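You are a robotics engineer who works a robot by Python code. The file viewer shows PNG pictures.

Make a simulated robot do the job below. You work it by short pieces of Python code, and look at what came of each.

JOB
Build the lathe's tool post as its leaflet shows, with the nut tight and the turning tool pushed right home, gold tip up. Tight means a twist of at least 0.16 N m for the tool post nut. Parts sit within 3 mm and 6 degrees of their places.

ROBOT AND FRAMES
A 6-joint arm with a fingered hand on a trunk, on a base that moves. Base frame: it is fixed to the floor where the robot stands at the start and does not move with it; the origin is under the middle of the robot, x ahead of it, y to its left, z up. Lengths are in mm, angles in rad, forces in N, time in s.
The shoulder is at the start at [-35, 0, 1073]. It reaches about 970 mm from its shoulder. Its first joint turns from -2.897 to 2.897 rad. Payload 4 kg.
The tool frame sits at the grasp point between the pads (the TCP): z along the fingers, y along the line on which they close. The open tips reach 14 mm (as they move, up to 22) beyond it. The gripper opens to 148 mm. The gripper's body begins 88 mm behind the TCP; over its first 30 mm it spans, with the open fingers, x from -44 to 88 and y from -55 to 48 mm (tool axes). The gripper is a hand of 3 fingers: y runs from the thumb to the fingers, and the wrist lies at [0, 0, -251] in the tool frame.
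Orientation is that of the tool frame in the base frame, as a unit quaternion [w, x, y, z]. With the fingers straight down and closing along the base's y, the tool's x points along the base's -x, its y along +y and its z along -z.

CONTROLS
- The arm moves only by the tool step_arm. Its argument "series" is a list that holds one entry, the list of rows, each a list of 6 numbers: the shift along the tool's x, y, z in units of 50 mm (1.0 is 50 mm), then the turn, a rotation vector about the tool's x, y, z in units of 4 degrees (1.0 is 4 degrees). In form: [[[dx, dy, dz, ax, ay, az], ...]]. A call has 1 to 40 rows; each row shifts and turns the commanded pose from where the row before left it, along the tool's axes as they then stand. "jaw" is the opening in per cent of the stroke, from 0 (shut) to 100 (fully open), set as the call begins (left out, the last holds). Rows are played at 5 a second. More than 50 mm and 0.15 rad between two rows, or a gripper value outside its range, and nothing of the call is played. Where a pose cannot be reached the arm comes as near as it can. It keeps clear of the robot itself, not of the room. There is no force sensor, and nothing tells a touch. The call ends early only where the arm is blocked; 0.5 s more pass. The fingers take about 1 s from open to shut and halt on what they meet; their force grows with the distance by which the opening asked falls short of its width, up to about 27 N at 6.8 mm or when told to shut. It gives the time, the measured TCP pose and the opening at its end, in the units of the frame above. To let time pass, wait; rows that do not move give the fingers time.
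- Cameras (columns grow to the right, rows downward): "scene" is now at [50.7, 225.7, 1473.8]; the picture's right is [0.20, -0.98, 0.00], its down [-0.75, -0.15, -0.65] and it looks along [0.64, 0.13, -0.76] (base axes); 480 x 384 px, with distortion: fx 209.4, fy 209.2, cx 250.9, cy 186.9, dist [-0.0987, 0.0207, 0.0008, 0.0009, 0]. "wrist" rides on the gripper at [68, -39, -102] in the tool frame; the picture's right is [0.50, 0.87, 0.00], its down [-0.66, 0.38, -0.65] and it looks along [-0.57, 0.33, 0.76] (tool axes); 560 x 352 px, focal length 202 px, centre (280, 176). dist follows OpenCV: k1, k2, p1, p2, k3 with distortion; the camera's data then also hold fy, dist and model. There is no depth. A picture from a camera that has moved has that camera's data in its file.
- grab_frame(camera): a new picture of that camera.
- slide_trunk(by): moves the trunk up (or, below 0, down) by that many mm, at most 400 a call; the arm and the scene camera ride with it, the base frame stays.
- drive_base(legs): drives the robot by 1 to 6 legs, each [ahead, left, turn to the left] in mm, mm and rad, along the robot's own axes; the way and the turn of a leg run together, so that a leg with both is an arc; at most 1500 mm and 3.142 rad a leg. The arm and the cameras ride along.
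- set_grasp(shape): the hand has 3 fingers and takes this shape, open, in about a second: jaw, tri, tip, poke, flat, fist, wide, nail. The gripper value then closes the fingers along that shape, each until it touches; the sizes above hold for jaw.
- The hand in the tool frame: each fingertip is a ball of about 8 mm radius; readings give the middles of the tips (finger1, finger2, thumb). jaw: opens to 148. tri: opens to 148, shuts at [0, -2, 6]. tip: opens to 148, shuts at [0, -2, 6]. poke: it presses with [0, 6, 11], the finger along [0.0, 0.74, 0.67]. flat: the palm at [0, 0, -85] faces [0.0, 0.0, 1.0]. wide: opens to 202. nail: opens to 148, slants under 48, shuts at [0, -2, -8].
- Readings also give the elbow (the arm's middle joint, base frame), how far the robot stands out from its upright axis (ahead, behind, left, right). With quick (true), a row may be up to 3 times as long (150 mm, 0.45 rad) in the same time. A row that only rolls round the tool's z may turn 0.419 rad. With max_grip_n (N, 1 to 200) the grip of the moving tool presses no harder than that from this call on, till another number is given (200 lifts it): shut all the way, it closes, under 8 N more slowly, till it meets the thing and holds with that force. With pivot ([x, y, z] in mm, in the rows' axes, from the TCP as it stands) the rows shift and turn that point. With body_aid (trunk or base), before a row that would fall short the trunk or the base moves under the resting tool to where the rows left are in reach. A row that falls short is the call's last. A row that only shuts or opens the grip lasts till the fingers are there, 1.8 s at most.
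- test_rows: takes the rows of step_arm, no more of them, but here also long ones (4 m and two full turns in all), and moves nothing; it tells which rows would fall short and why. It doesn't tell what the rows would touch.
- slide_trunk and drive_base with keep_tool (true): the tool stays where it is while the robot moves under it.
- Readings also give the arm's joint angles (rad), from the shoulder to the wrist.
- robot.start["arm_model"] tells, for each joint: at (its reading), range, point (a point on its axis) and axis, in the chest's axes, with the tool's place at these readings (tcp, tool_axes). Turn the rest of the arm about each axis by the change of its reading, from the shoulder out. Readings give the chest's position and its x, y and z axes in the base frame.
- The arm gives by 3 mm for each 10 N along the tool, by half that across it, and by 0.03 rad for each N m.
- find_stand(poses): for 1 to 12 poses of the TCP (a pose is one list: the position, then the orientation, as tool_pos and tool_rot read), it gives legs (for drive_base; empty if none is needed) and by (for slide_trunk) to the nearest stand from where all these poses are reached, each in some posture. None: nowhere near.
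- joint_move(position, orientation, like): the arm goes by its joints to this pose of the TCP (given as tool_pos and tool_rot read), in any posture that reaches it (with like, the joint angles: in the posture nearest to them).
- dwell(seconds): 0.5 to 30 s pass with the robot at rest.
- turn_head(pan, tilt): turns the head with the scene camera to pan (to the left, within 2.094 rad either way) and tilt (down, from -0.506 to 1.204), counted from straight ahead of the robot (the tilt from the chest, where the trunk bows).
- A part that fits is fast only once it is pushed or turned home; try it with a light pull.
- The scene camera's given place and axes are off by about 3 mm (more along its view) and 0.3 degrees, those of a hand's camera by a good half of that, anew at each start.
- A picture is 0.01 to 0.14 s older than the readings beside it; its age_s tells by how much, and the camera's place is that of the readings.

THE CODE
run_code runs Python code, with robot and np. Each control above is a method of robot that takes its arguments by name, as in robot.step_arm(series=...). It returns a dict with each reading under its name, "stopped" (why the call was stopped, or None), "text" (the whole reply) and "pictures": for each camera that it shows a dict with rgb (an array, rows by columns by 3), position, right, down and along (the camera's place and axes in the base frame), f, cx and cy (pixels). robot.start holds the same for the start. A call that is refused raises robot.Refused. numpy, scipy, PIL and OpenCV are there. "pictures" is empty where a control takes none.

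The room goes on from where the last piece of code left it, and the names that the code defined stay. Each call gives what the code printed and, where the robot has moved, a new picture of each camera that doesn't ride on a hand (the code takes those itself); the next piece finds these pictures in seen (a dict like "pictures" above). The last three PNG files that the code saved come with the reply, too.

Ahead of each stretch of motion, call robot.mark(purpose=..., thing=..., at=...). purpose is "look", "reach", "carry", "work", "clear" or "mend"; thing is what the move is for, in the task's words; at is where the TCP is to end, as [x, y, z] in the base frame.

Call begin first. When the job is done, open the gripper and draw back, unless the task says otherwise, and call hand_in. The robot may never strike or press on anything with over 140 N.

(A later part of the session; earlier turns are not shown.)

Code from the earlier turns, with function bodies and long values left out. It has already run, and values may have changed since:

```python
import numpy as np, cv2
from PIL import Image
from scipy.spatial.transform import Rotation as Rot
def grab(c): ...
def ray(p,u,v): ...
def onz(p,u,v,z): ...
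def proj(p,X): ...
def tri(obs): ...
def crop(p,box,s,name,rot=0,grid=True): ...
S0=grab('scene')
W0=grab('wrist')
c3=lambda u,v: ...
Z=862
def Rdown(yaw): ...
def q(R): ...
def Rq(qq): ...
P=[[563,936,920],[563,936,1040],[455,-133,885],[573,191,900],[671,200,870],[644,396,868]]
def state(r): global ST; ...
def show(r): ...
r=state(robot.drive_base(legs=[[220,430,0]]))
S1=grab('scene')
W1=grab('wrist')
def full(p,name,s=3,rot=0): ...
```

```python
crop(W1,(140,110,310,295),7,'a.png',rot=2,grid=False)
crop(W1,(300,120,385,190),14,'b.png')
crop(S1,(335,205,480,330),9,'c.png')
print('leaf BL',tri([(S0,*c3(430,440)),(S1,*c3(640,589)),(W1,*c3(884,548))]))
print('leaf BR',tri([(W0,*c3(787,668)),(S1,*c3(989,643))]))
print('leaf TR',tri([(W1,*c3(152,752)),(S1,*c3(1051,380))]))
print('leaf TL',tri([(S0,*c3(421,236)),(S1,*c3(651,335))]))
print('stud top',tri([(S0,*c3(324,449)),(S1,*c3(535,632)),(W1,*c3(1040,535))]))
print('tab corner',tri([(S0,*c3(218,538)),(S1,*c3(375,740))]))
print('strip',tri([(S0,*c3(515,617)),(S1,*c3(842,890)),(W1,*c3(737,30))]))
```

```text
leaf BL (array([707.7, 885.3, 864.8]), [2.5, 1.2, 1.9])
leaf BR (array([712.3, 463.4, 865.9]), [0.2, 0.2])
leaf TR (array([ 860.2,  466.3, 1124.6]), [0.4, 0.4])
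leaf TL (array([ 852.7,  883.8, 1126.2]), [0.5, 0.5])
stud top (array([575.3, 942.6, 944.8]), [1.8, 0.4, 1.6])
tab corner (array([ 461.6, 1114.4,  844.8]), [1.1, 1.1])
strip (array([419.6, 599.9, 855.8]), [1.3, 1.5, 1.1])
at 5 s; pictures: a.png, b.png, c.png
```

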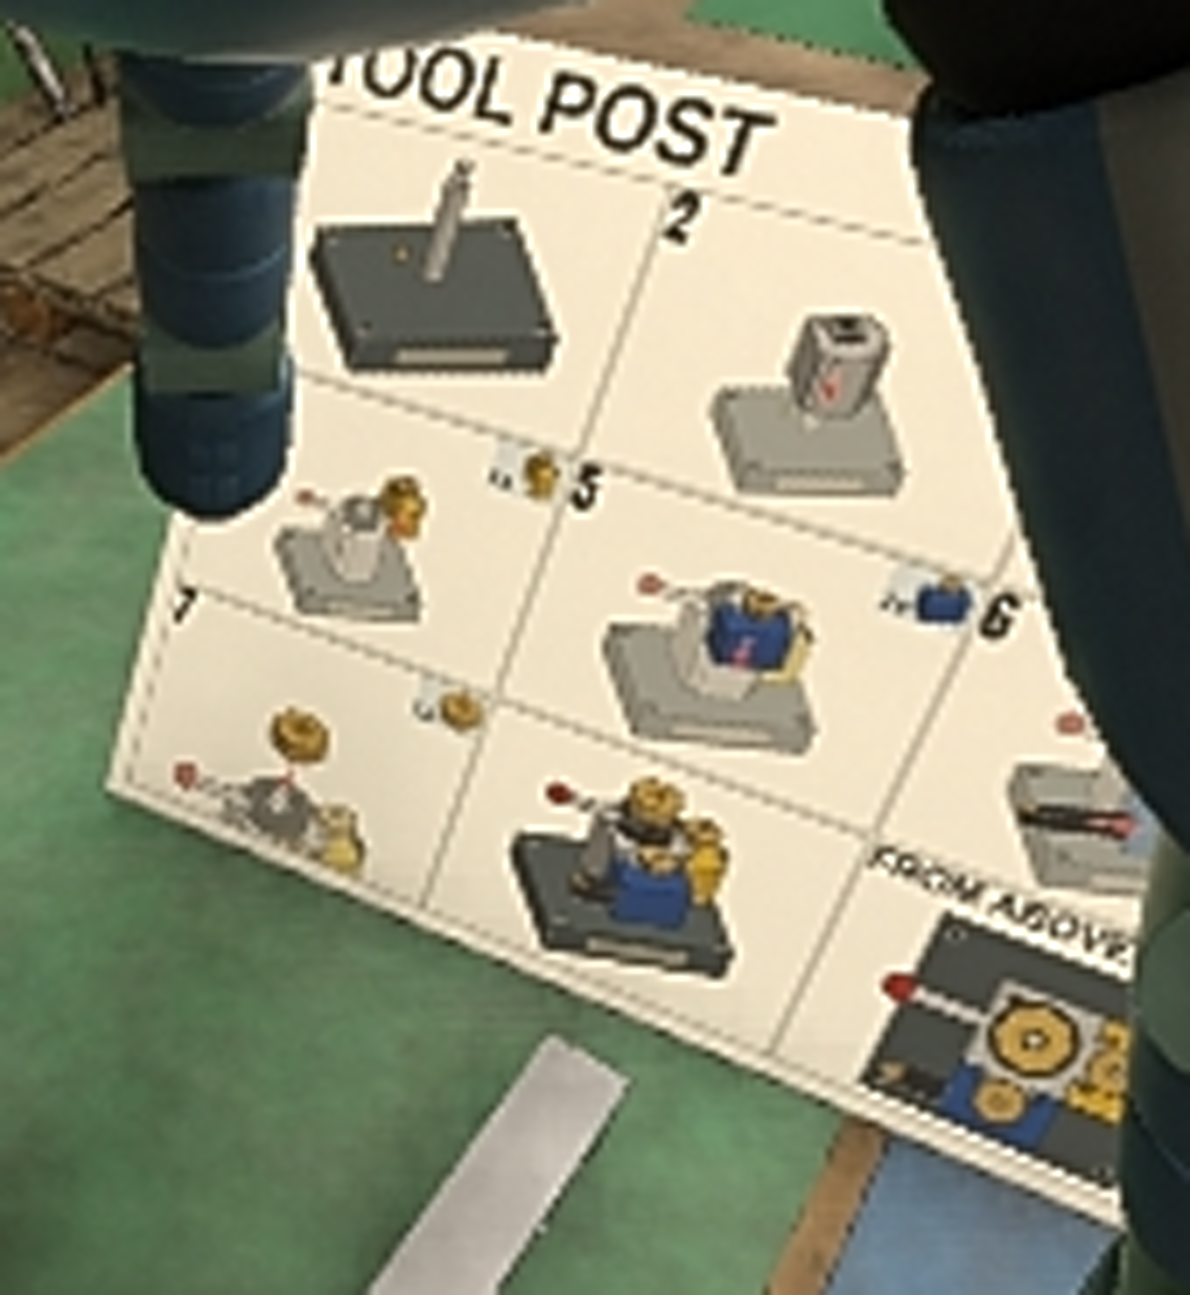

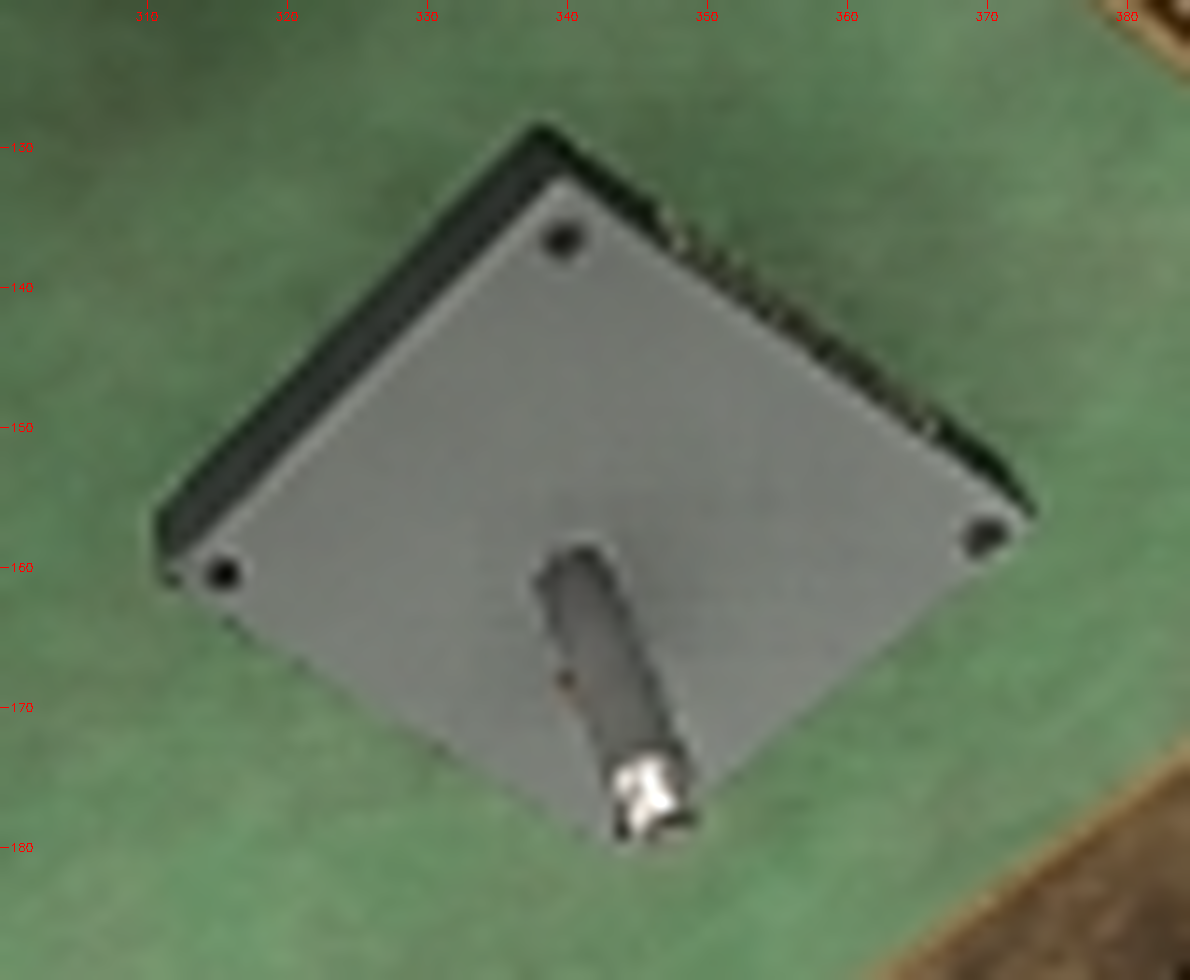

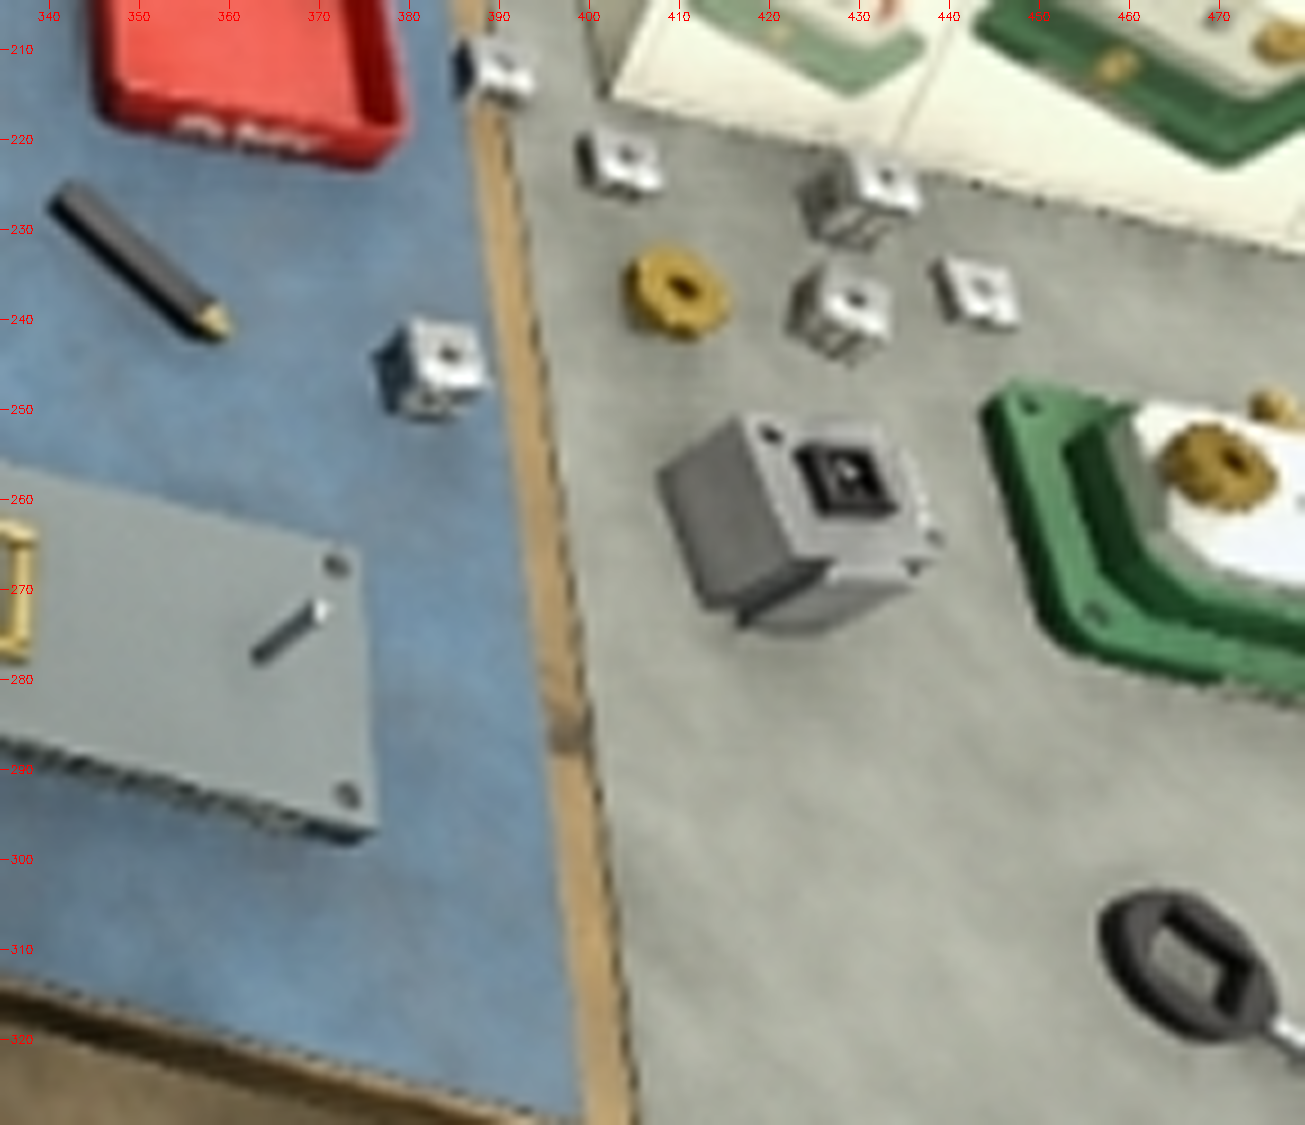

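```python
def pose(r=None):
    r=r or ST
    return np.array(r['tool_pos'],float),Rq(r['tool_rot'])
# nominal camera pose in tool frame
_p,_R=pose()
CAMp=_R.inv().apply(np.array(W1['position'])-_p)
CAMR=_R.inv().as_matrix()@np.stack([W1['right'],W1['down'],W1['along']],1)
print(CAMp,np.round(CAMR,4).tolist())
CMD=[np.array([449.0,685.4,1203.2]),Rdown(0)]
def rows_to(p0,R0,way,step=40,ang=7.5):
    rows=[]
    for w in way:
        p1,R1=np.array(w[0],float),w[1]
        st=w[2] if len(w)>2 else step
        rv=(R0.inv()*R1).as_rotvec()
        pure=np.linalg.norm(rv[:2])<1e-3
        n=max(1,int(np.ceil(np.linalg.norm(p1-p0)/st-1e-6)),int(np.ceil(np.degrees(np.linalg.norm(rv))/ang-1e-6)))
        for i in range(n):
            Ri=R0*Rot.from_rotvec(rv*i/n)
            rows.append([float(x) for x in list(Ri.inv().apply((p1-p0)/n)/50)+list(np.degrees(rv/n)/4)])
        p0,R0=p1,R1
    return rows,p0,R0
def go(way,jaw=None,step=40,ang=7.5,test=False,verbose=True,**kw):
    rows,p,R=rows_to(CMD[0],CMD[1],way,step,ang)
    if test:
        print(len(rows),robot.test_rows(series=[rows])['text']); return
    for i in range(0,len(rows),40):
        a=dict(series=[rows[i:i+40]],**kw)
        if jaw is not None and i==0: a['jaw']=jaw
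        r=state(robot.step_arm(**a))
        if r['stopped']: print('STOPPED',r['stopped']); break
    CMD[0],CMD[1]=p,R
    pm,Rm=pose()
    if verbose:
        print('t',r['t'],'pos',pm,'err',pm-p,'rot err deg',np.round(np.degrees((Rm*R.inv()).as_rotvec()),2).tolist(),'w',r['gripper_width'],'j',r['joint angles'])
    return r
Rl=Rot.from_euler('y',-27,degrees=True)*Rdown(-30)
pl=np.array([578,590,1106])-Rl.apply(CAMp)
print(pl,Rl.apply([0,0,1]),[pl+Rl.apply(t) for t in ST['fingertips']])
go([(pl,Rl)],test=True)
```

```text
[  67.8  -38.2 -102. ] [[0.4983, -0.6581, -0.5646], [0.867, 0.3761, 0.3268], [-0.0027, -0.6523, 0.7579]]
[ 693.6  589.2 1050.5] [ 0.5  0.  -0.9] [array([ 659.5,  660.2, 1025.8]), array([ 769.3,  589.1, 1082. ]), array([ 659.7,  517.9, 1026.8])]
8 every row is in reach
fingertips at the last pose, as now bent (base frame): [[659.0, 660.0, 1027.0], [768.0, 589.0, 1083.0], [659.0, 518.0, 1027.0]]
at 5 s; pictures: scene
```

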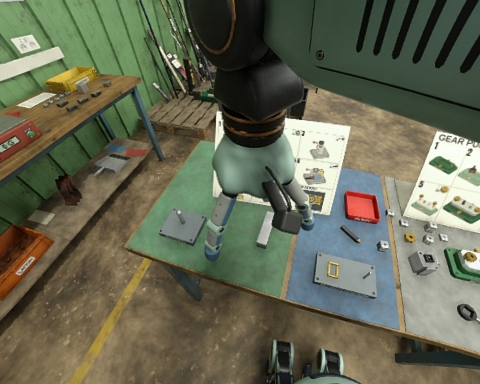

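```python
robot.mark(purpose='look',thing='tool post leaflet',at=[float(x) for x in pl])
go([(pl,Rl)])
VIEWS={}
def snap(name,cam='wrist',n=6):
    rs=[robot.grab_frame(camera=cam) for i in range(n)]
    p=dict(rs[-1]['pictures'][cam])
    p['rgb']=np.clip(np.mean([r['pictures'][cam]['rgb'].astype(float) for r in rs],0)+.5,0,255).astype(np.uint8)
    p['tp'],p['tR']=pose(); p['tips']=np.array(ST['fingertips']); p['cmd']=(CMD[0].copy(),CMD[1])
    VIEWS[name]=p
    return p,rs
W2,rs=snap('W2'); S2,_=snap('S2','scene')
print(rs[0]['text']); print([np.abs(r['pictures']['wrist']['rgb'].astype(float)-rs[0]['pictures']['wrist']['rgb']).mean() for r in rs])
def rect(p,O,U,V,w,h,s,name=None):
    uu,vv=np.meshgrid((np.arange(int(w*s))+.5)/s,(np.arange(int(h*s))+.5)/s)
    X=np.array(O)+uu.reshape(-1,1)*np.array(U)+vv.reshape(-1,1)*np.array(V)
    m=proj(p,X).astype(np.float32).reshape(*uu.shape,2)
    im=cv2.remap(p['rgb'],m[...,0],m[...,1],cv2.INTER_CUBIC)
    if name: Image.fromarray(im).save(name)
    return im
TL=np.array([852.7,883.8,1126.2]);U=np.array([0.014,-1,0]);V=np.array([-0.488,-0.007,-0.873])
rect(W2,TL+U*120,U,V,310,310,4.5,'a.png')
full(W2,'b.png',rot=2); full(S2,'c.png')
```

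```text
t 6.7 pos [ 691.6  590.3 1052.5] err [-2.   1.1  2. ] rot err deg [0.01, 0.07, -0.16] w 147.6 j [-0.435, 0.056, 0.0, 1.932, -0.452, 0.611, -0.311]
taken
[np.float64(0.0), np.float64(0.8032721185064935), np.float64(11.717250067640693), np.float64(5.588644818722944), np.float64(0.9187415449134199), np.float64(7.638063108766234)]
at 7 s; pictures: scene, a.png, b.png, c.png
```

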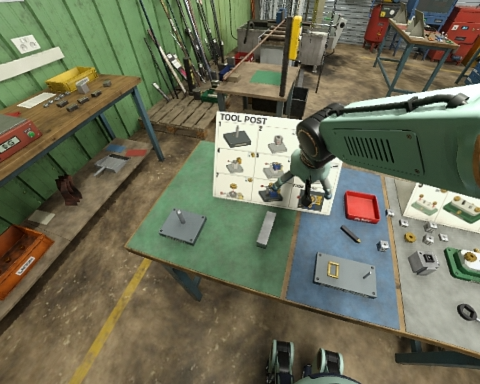

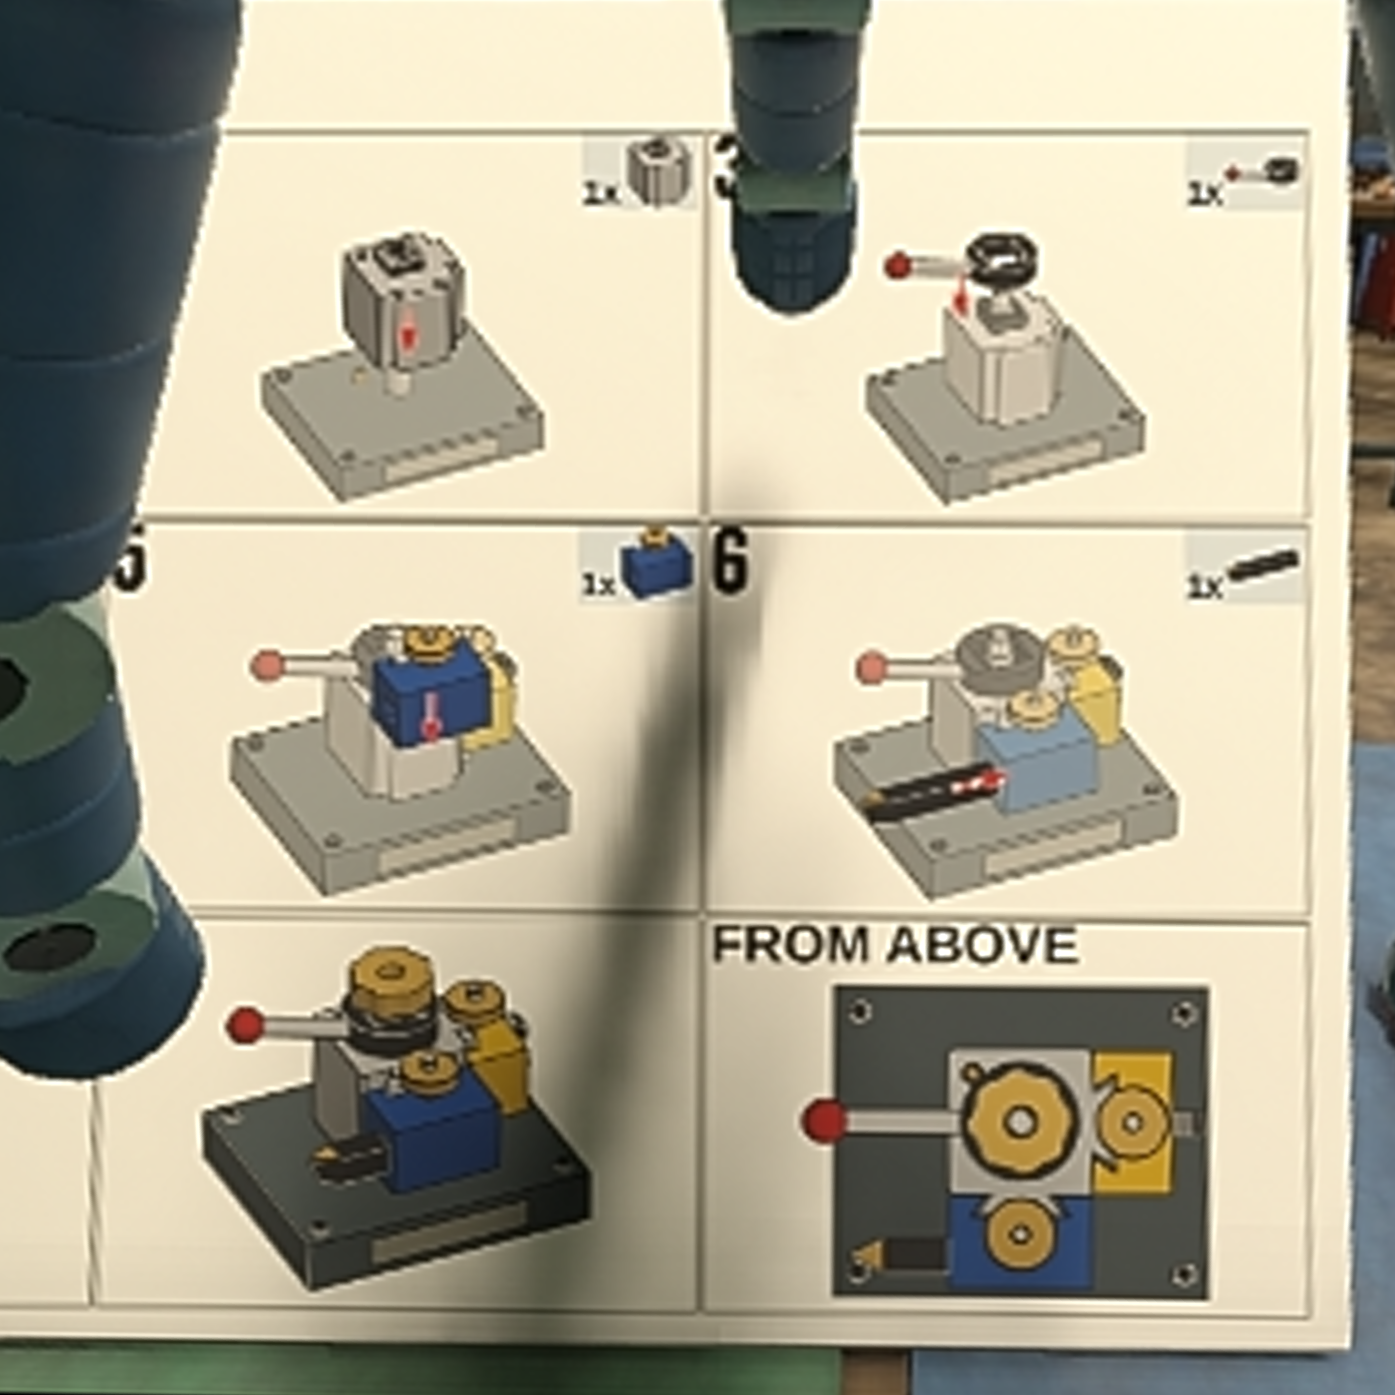

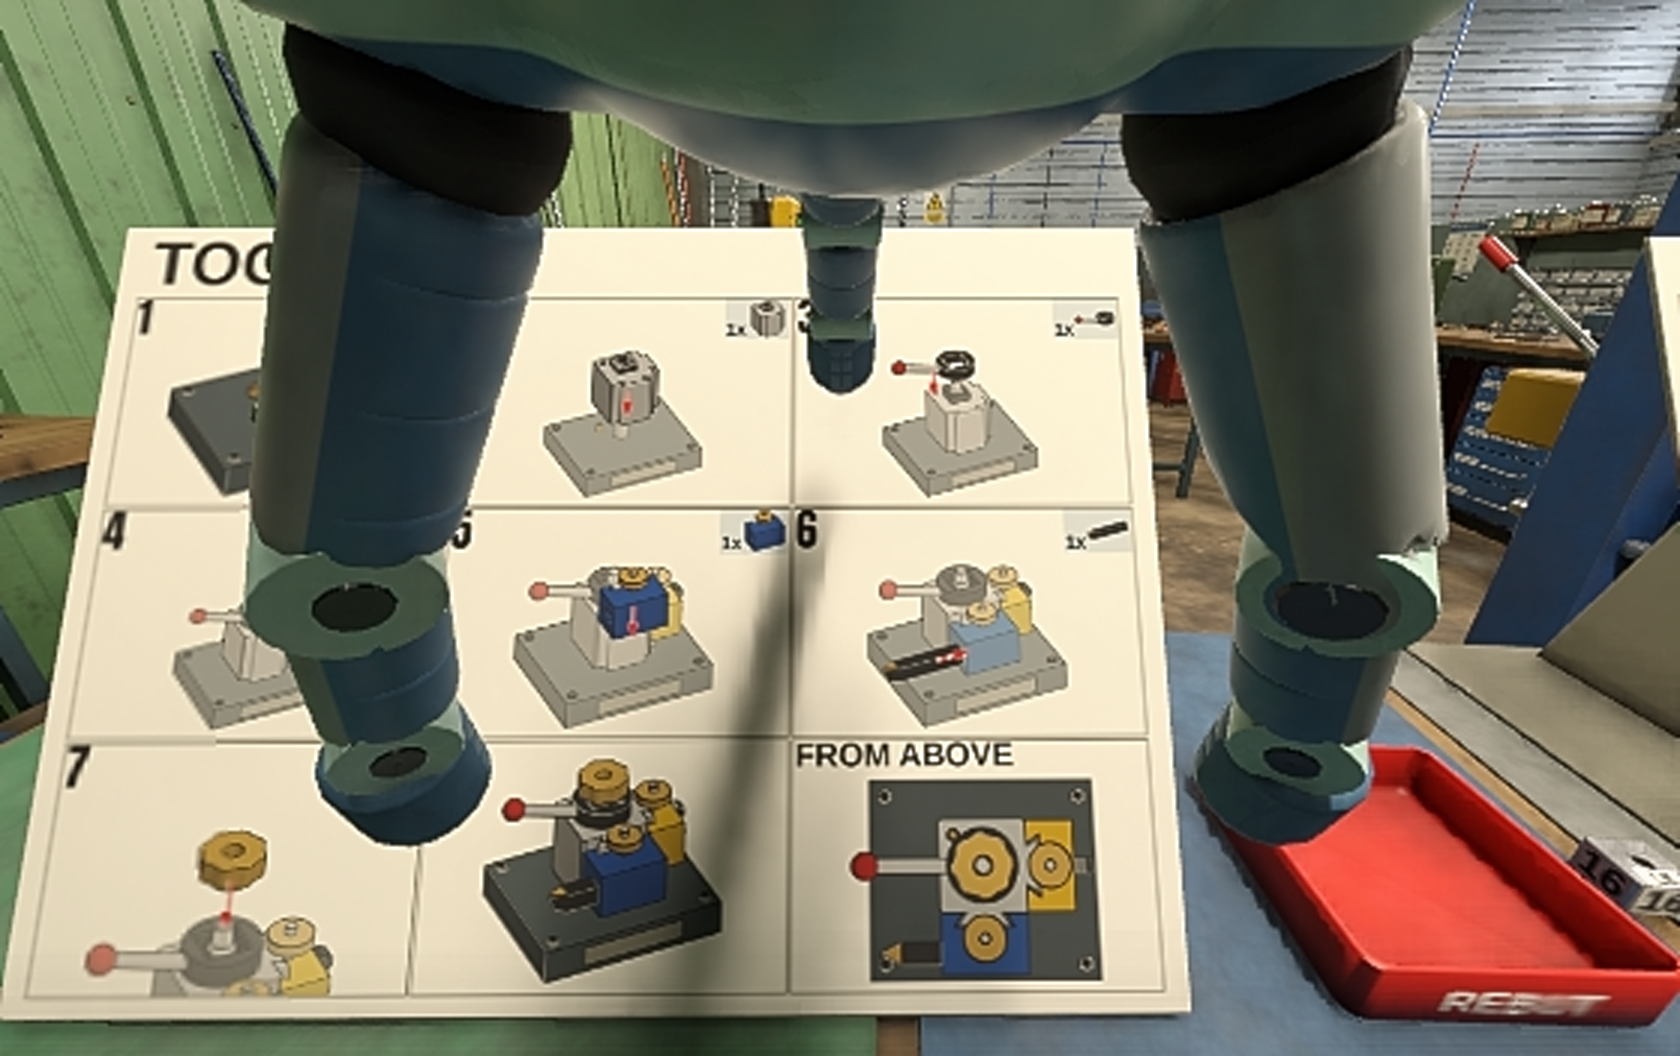

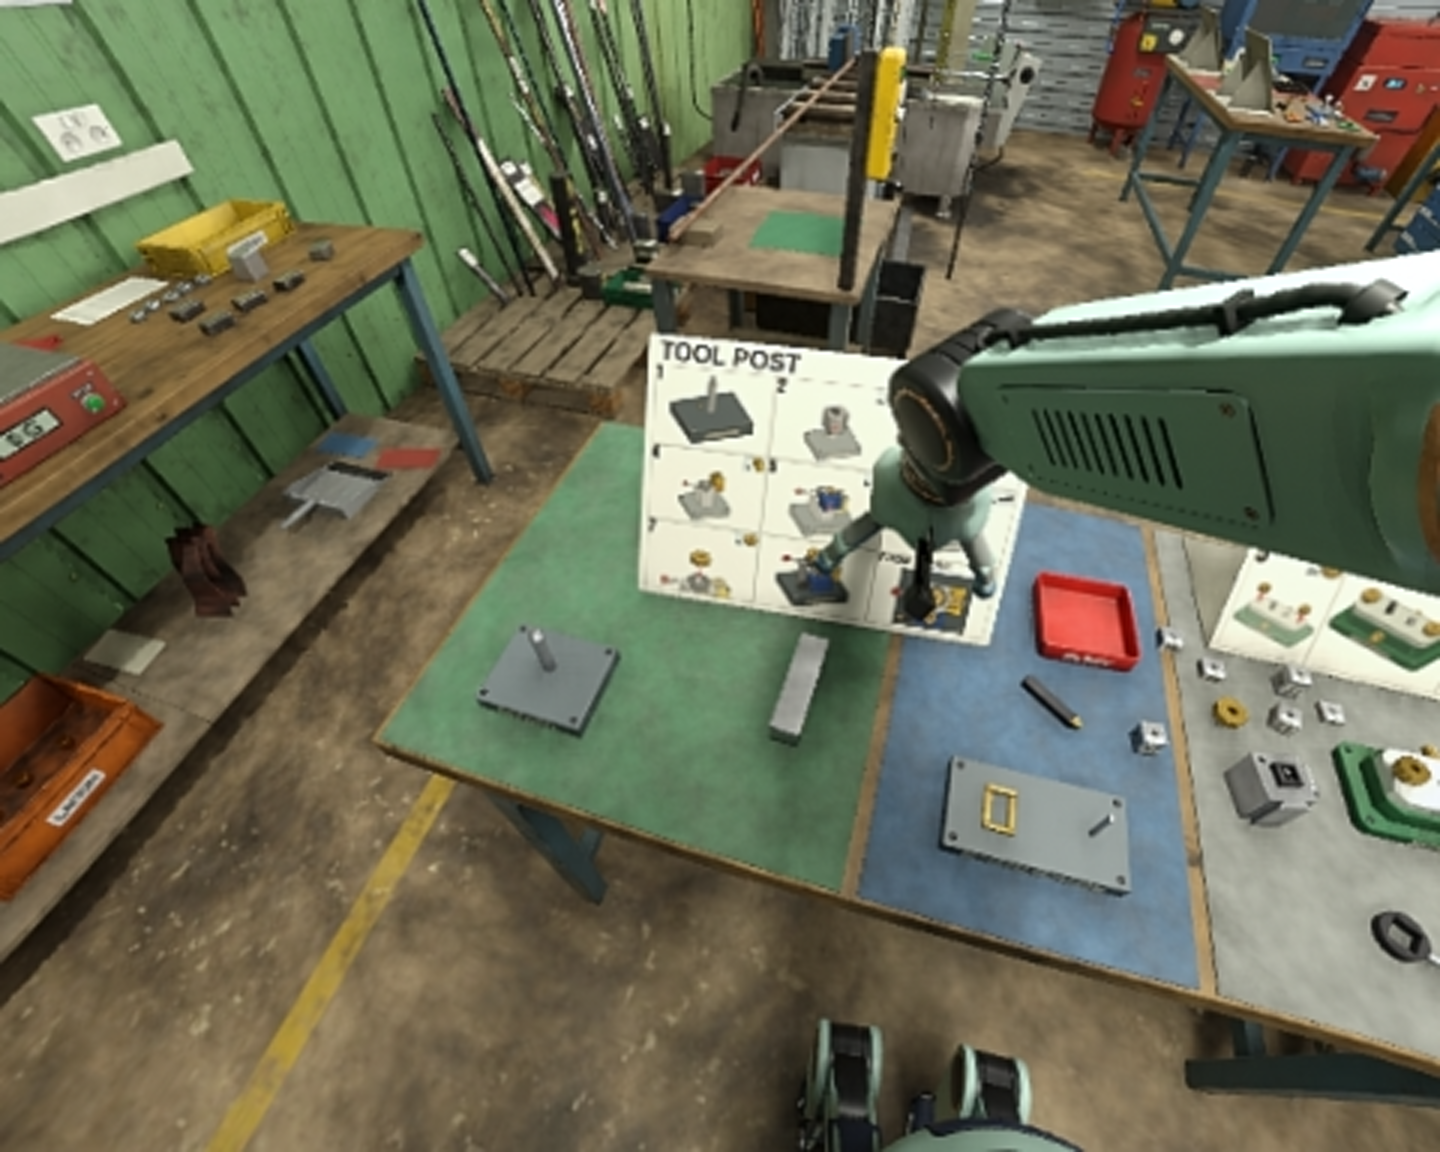

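```python
print([ (round(r['pictures']['wrist']['rgb'].mean(),1), r['pictures']['wrist']['age_s'], r['pictures']['wrist']['position'].tolist()) for r in rs])
rect(W2,TL+U*290+V*212,U,V,105,85,13,'a.png')
rect(W2,TL+U*158+V*204,U,V,100,90,13,'b.png')
rect(W2,TL+U*295+V*130,U,V,100,75,13,'c.png')
```

```text
[(np.float64(119.0), 0.046, [576.8, 588.6, 1108.2]), (np.float64(119.2), 0.046, [576.8, 588.6, 1108.2]), (np.float64(130.8), 0.046, [576.8, 588.6, 1108.2]), (np.float64(124.6), 0.046, [576.8, 588.6, 1108.2]), (np.float64(118.5), 0.046, [576.8, 588.6, 1108.2]), (np.float64(126.7), 0.046, [576.8, 588.6, 1108.2])]
at 7 s; pictures: a.png, b.png, c.png
```

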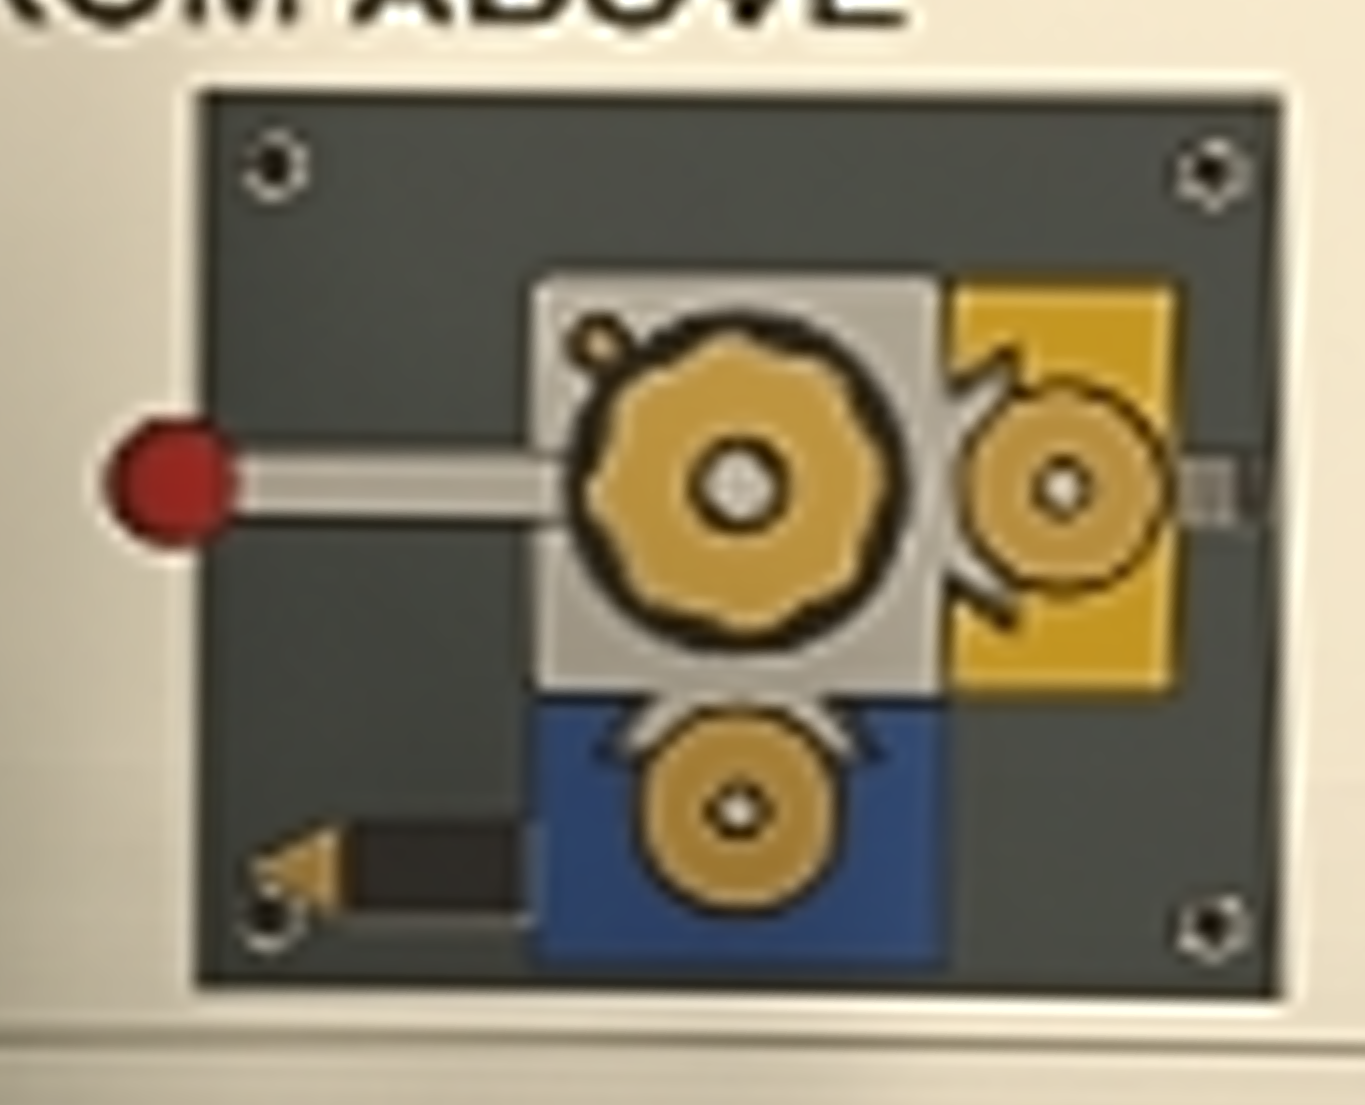

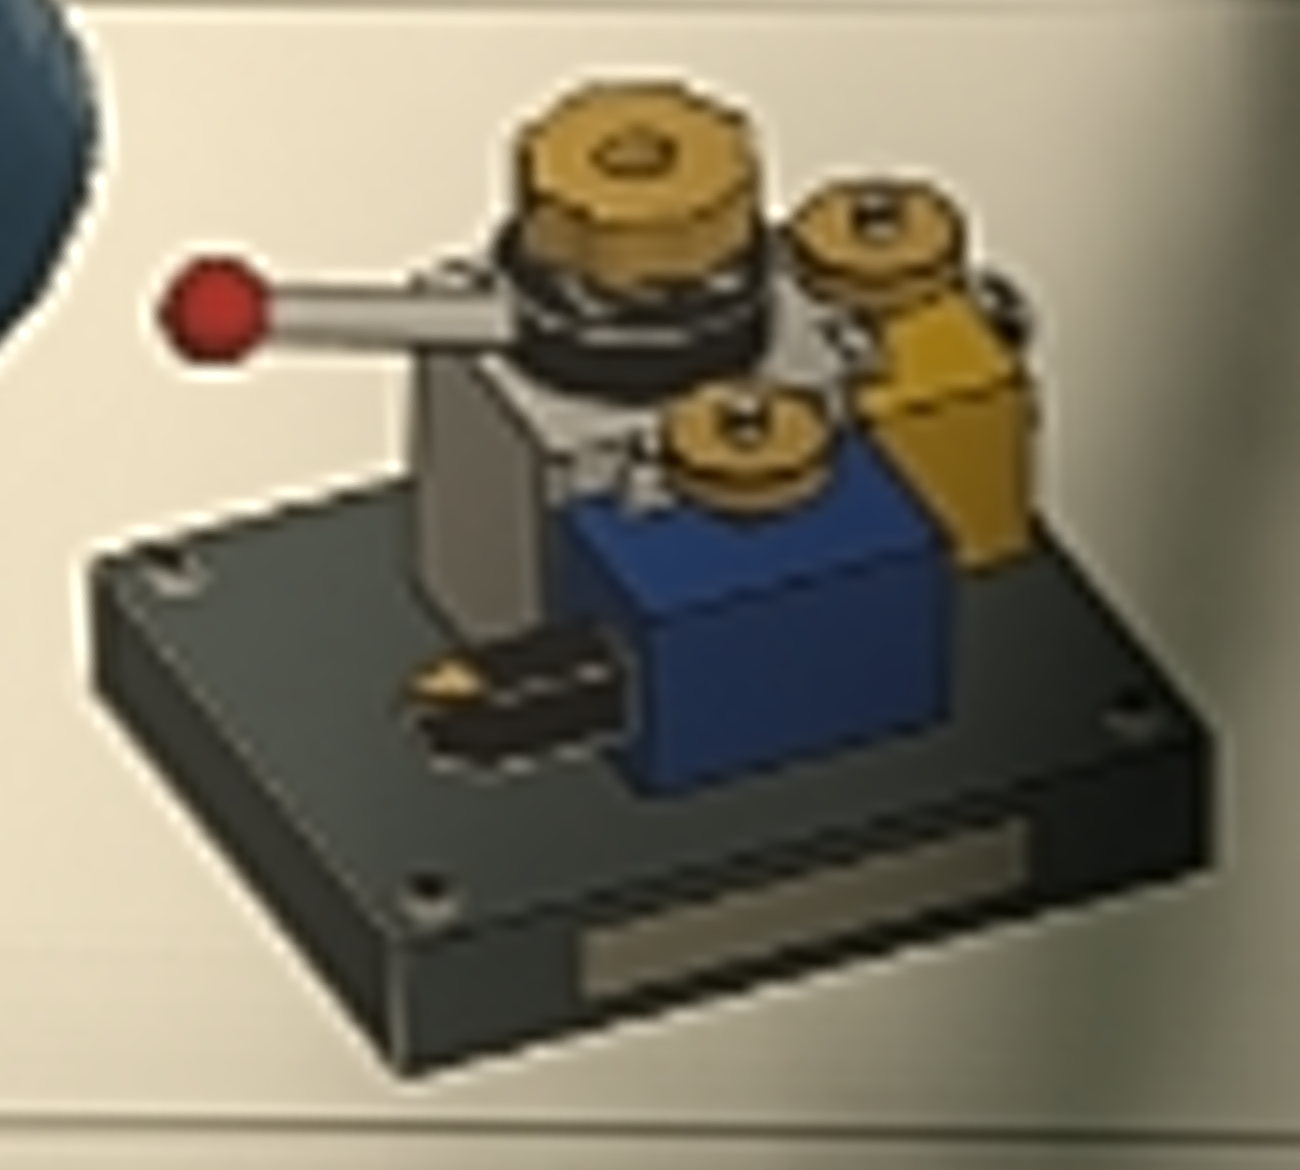

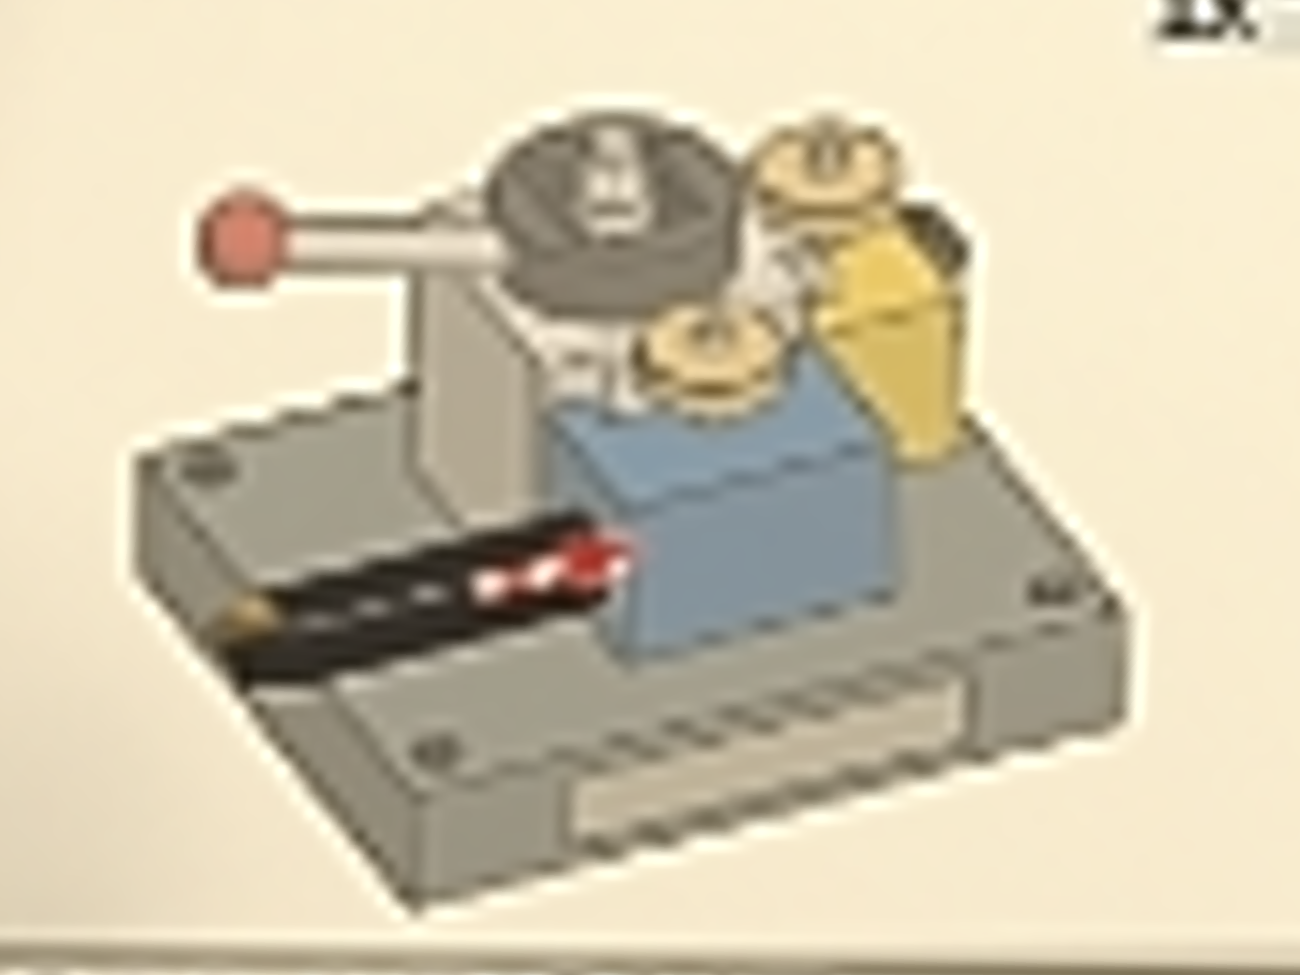

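```python
for k,v in dict(S0=S0,W0=W0,S1=S1,W1=W1).items(): VIEWS[k]=v
def blob(p,u,v,r=3,dark=True):
    g=p['rgb'].astype(float).mean(2)
    for it in range(3):
        ui,vi=int(round(u)),int(round(v))
        P=g[vi-r:vi+r+1,ui-r:ui+r+1]
        yy,xx=np.mgrid[vi-r:vi+r+1,ui-r:ui+r+1]
        m=(xx-u)**2+(yy-v)**2<=r*r
        bg=np.median(P[m]); w=np.clip((bg-P) if dark else (P-bg),0,None)*m; w=np.clip(w-0.2*w.max(),0,None)
        u,v=(w*xx).sum()/w.sum(),(w*yy).sum()/w.sum()
    return u,v
scr={'FR':[(W1,339.7,136.5),(S2,*c3(573,719)),(S0,116.5,170.8)],
     'FL':[(W1,369.9,157.7),(S2,*c3(484,691)),(S0,97.3,166)],
     'BR':[(W1,315.4,160.6),(S2,*c3(611,652)),(S0,129.6,157.3)]}
X={}
for k,o in scr.items():
    o=[(p,*blob(p,u,v,2)) for p,u,v in o]
    X[k],e=tri(o); print(k,X[k],e,[(round(u,1),round(v,1)) for p,u,v in o])
print(np.linalg.norm(X['FR']-X['FL']),np.linalg.norm(X['FR']-X['BR']))
crop(S2,(150,200,215,250),18,'a.png')
crop(S2,(400,240,445,285),24,'b.png')
crop(W0,(170,150,215,205),20,'c.png')
```

```text
FR [523.2 902.3 863.2] [3.3, 3.2, 6.4] [(np.float64(339.6), np.float64(136.7)), (np.float64(190.6), np.float64(239.5)), (np.float64(116.2), np.float64(173.7))]
FL [527.2 999.8 882.5] [1.7, 0.8, 1.0] [(np.float64(370.0), np.float64(157.8)), (np.float64(160.7), np.float64(230.3)), (np.float64(97.3), np.float64(166.0))]
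BR [600.1 878.8 888.4] [1.4, 0.8, 1.3] [(np.float64(315.5), np.float64(160.5)), (np.float64(203.6), np.float64(217.3)), (np.float64(129.5), np.float64(157.4))]
99.48881439876159 84.31608557404378
at 7 s; pictures: a.png, b.png, c.png
```

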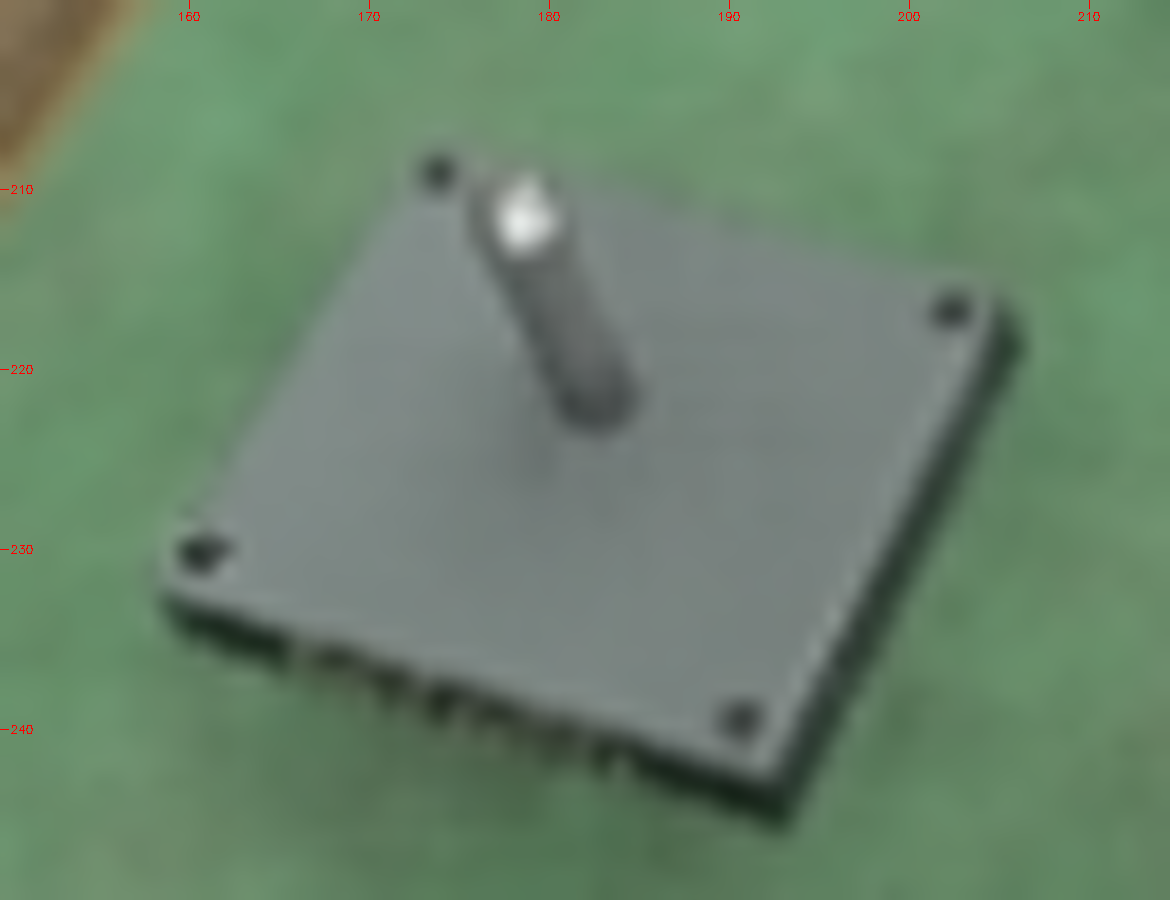

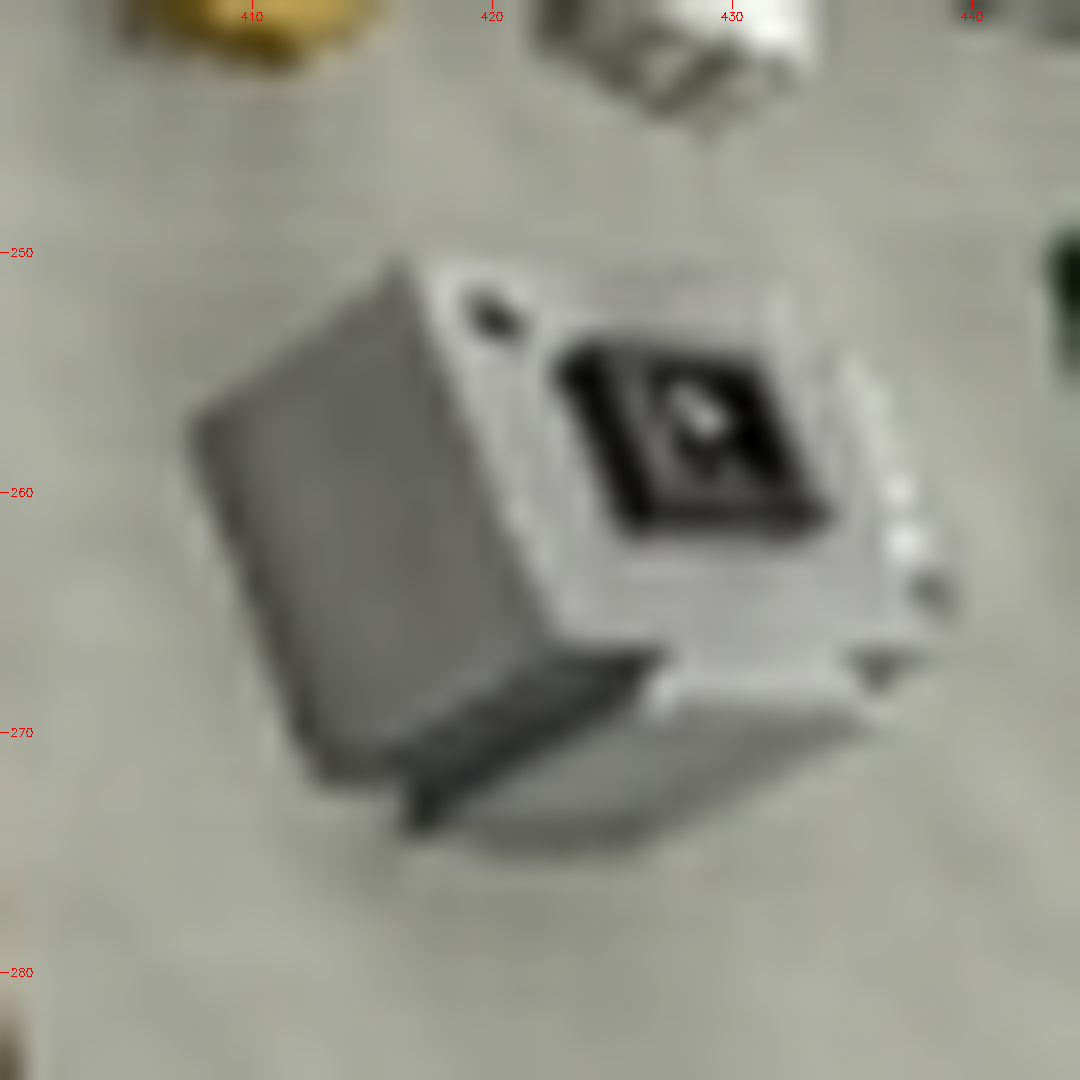

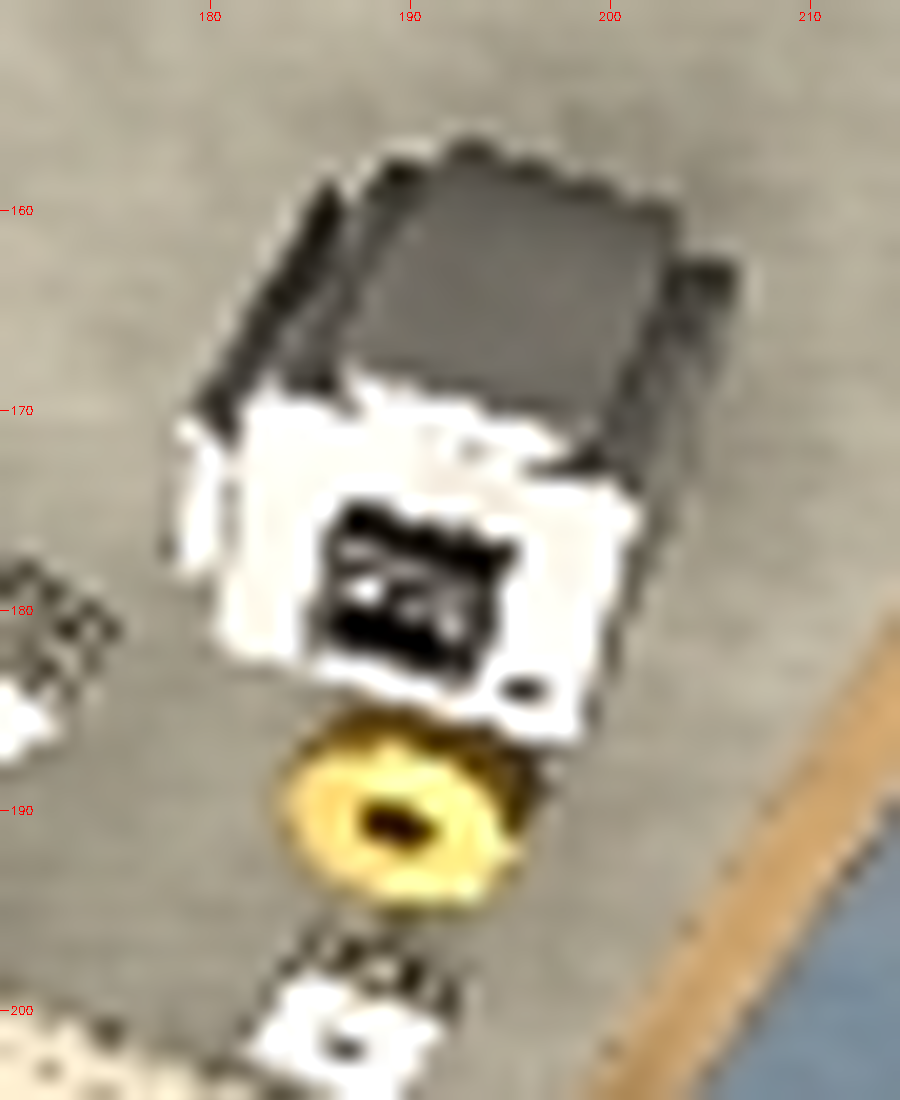

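```python
from scipy.optimize import least_squares
from scipy.ndimage import map_coordinates, gaussian_filter
for k in ['W0','W1','W2']:
    p=VIEWS[k]
    if p['cx']==280.0: p['cx']=279.5;p['cy']=175.5
_p,_R=pose()
print(_R.inv().apply(np.array(W2['position'])-_p).round(2).tolist(), np.round(_R.inv().as_matrix()@np.stack([W2['right'],W2['down'],W2['along']],1),4).tolist())
# part frame: X right, Y back, Z up.  psi=0: right=-y, back=+x
def Rpart(psi): return Rot.from_euler('z',psi-90,degrees=True)
def ptfit(obs,fun,x0):
    def res(x): return np.concatenate([proj(p,fun(x,P))[0]-np.array(uv) for p,P,uv in obs])
    s=least_squares(res,x0); return s.x,s.fun.reshape(-1,2)
f4=lambda x,P: x[:3]+Rpart(x[3]).apply(P)
sFR,sFL,sBR,sBL=[52,-42,0],[-52,-42,0],[52,42,0],[-52,42,0]
obs=[(W1,sFR,(339.6,136.7)),(W1,sFL,(370,157.8)),(W1,sBR,(315.5,160.5)),(S2,sFR,(190.6,239.5)),(S2,sFL,(160.7,230.3)),(S2,sBR,(202.4,216.8)),(S2,sBL,(173.9,209.1)),(S0,sFR,(116.5,170.8)),(S0,sFL,(97.3,166)),(S0,sBR,(129.5,157.4))]
x,r=ptfit(obs,f4,[563,940,884,0]); print('plate',x,np.round(r,2).tolist())
x,r=ptfit(obs,lambda x,P:f4(x,np.array(P)*x[4]),[563,940,884,0,1]); print('plate',x,x[4])
obs=[(S2,[-16,16,0],(420,252.7)),(S2,[-23,23,0],(416.5,250.2)),(S2,[-23,-23,0],(422.6,266.4)),(S2,[-23,23,-50],(407.2,257.3)),(S2,[-23,-23,-50],(412.6,272.2)),(S2,[23,23,0],(432.5,251)),
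(W0,[-16,16,0],(195.6,184)),(W0,[-23,23,0],(198.3,186.9)),(W0,[-23,-23,0],(201.4,173.8)),(W0,[23,-23,0],(182,168.6)),(W0,[23,23,0],(180.3,182)),(W0,[-23,-23,-50],(206.6,162.8))]
x,r=ptfit(obs,f4,[573,191,912,0]); print('body',x,np.round(r,1).tolist())
```

```text
[65.78, -40.3, -101.65] [[0.5013, -0.6549, -0.5655], [0.8653, 0.3794, 0.3277], [-0.0001, -0.6536, 0.7568]]
plate [564.  939.8 886.3  -4.4] [[0.73, -0.08], [-0.38, -0.71], [1.06, -0.06], [0.2, -0.61], [1.04, -0.12], [-0.4, -0.08], [0.56, 0.25], [0.02, -0.59], [0.55, -0.29], [-0.46, -0.32]]
plate [566.9 943.4 881.5  -4.6   1. ] 1.0371165932432498
body [575.8 194.2 914.2   6.4] [[0.1, 0.2], [0.5, 0.3], [0.5, -0.6], [0.2, -0.1], [0.1, -0.3], [-0.9, 0.3], [0.4, -0.0], [-0.0, -0.4], [-0.3, 0.7], [0.3, 0.3], [0.1, -0.6], [-0.1, -0.2]]
at 7 s; pictures: none, as the robot has not moved
```

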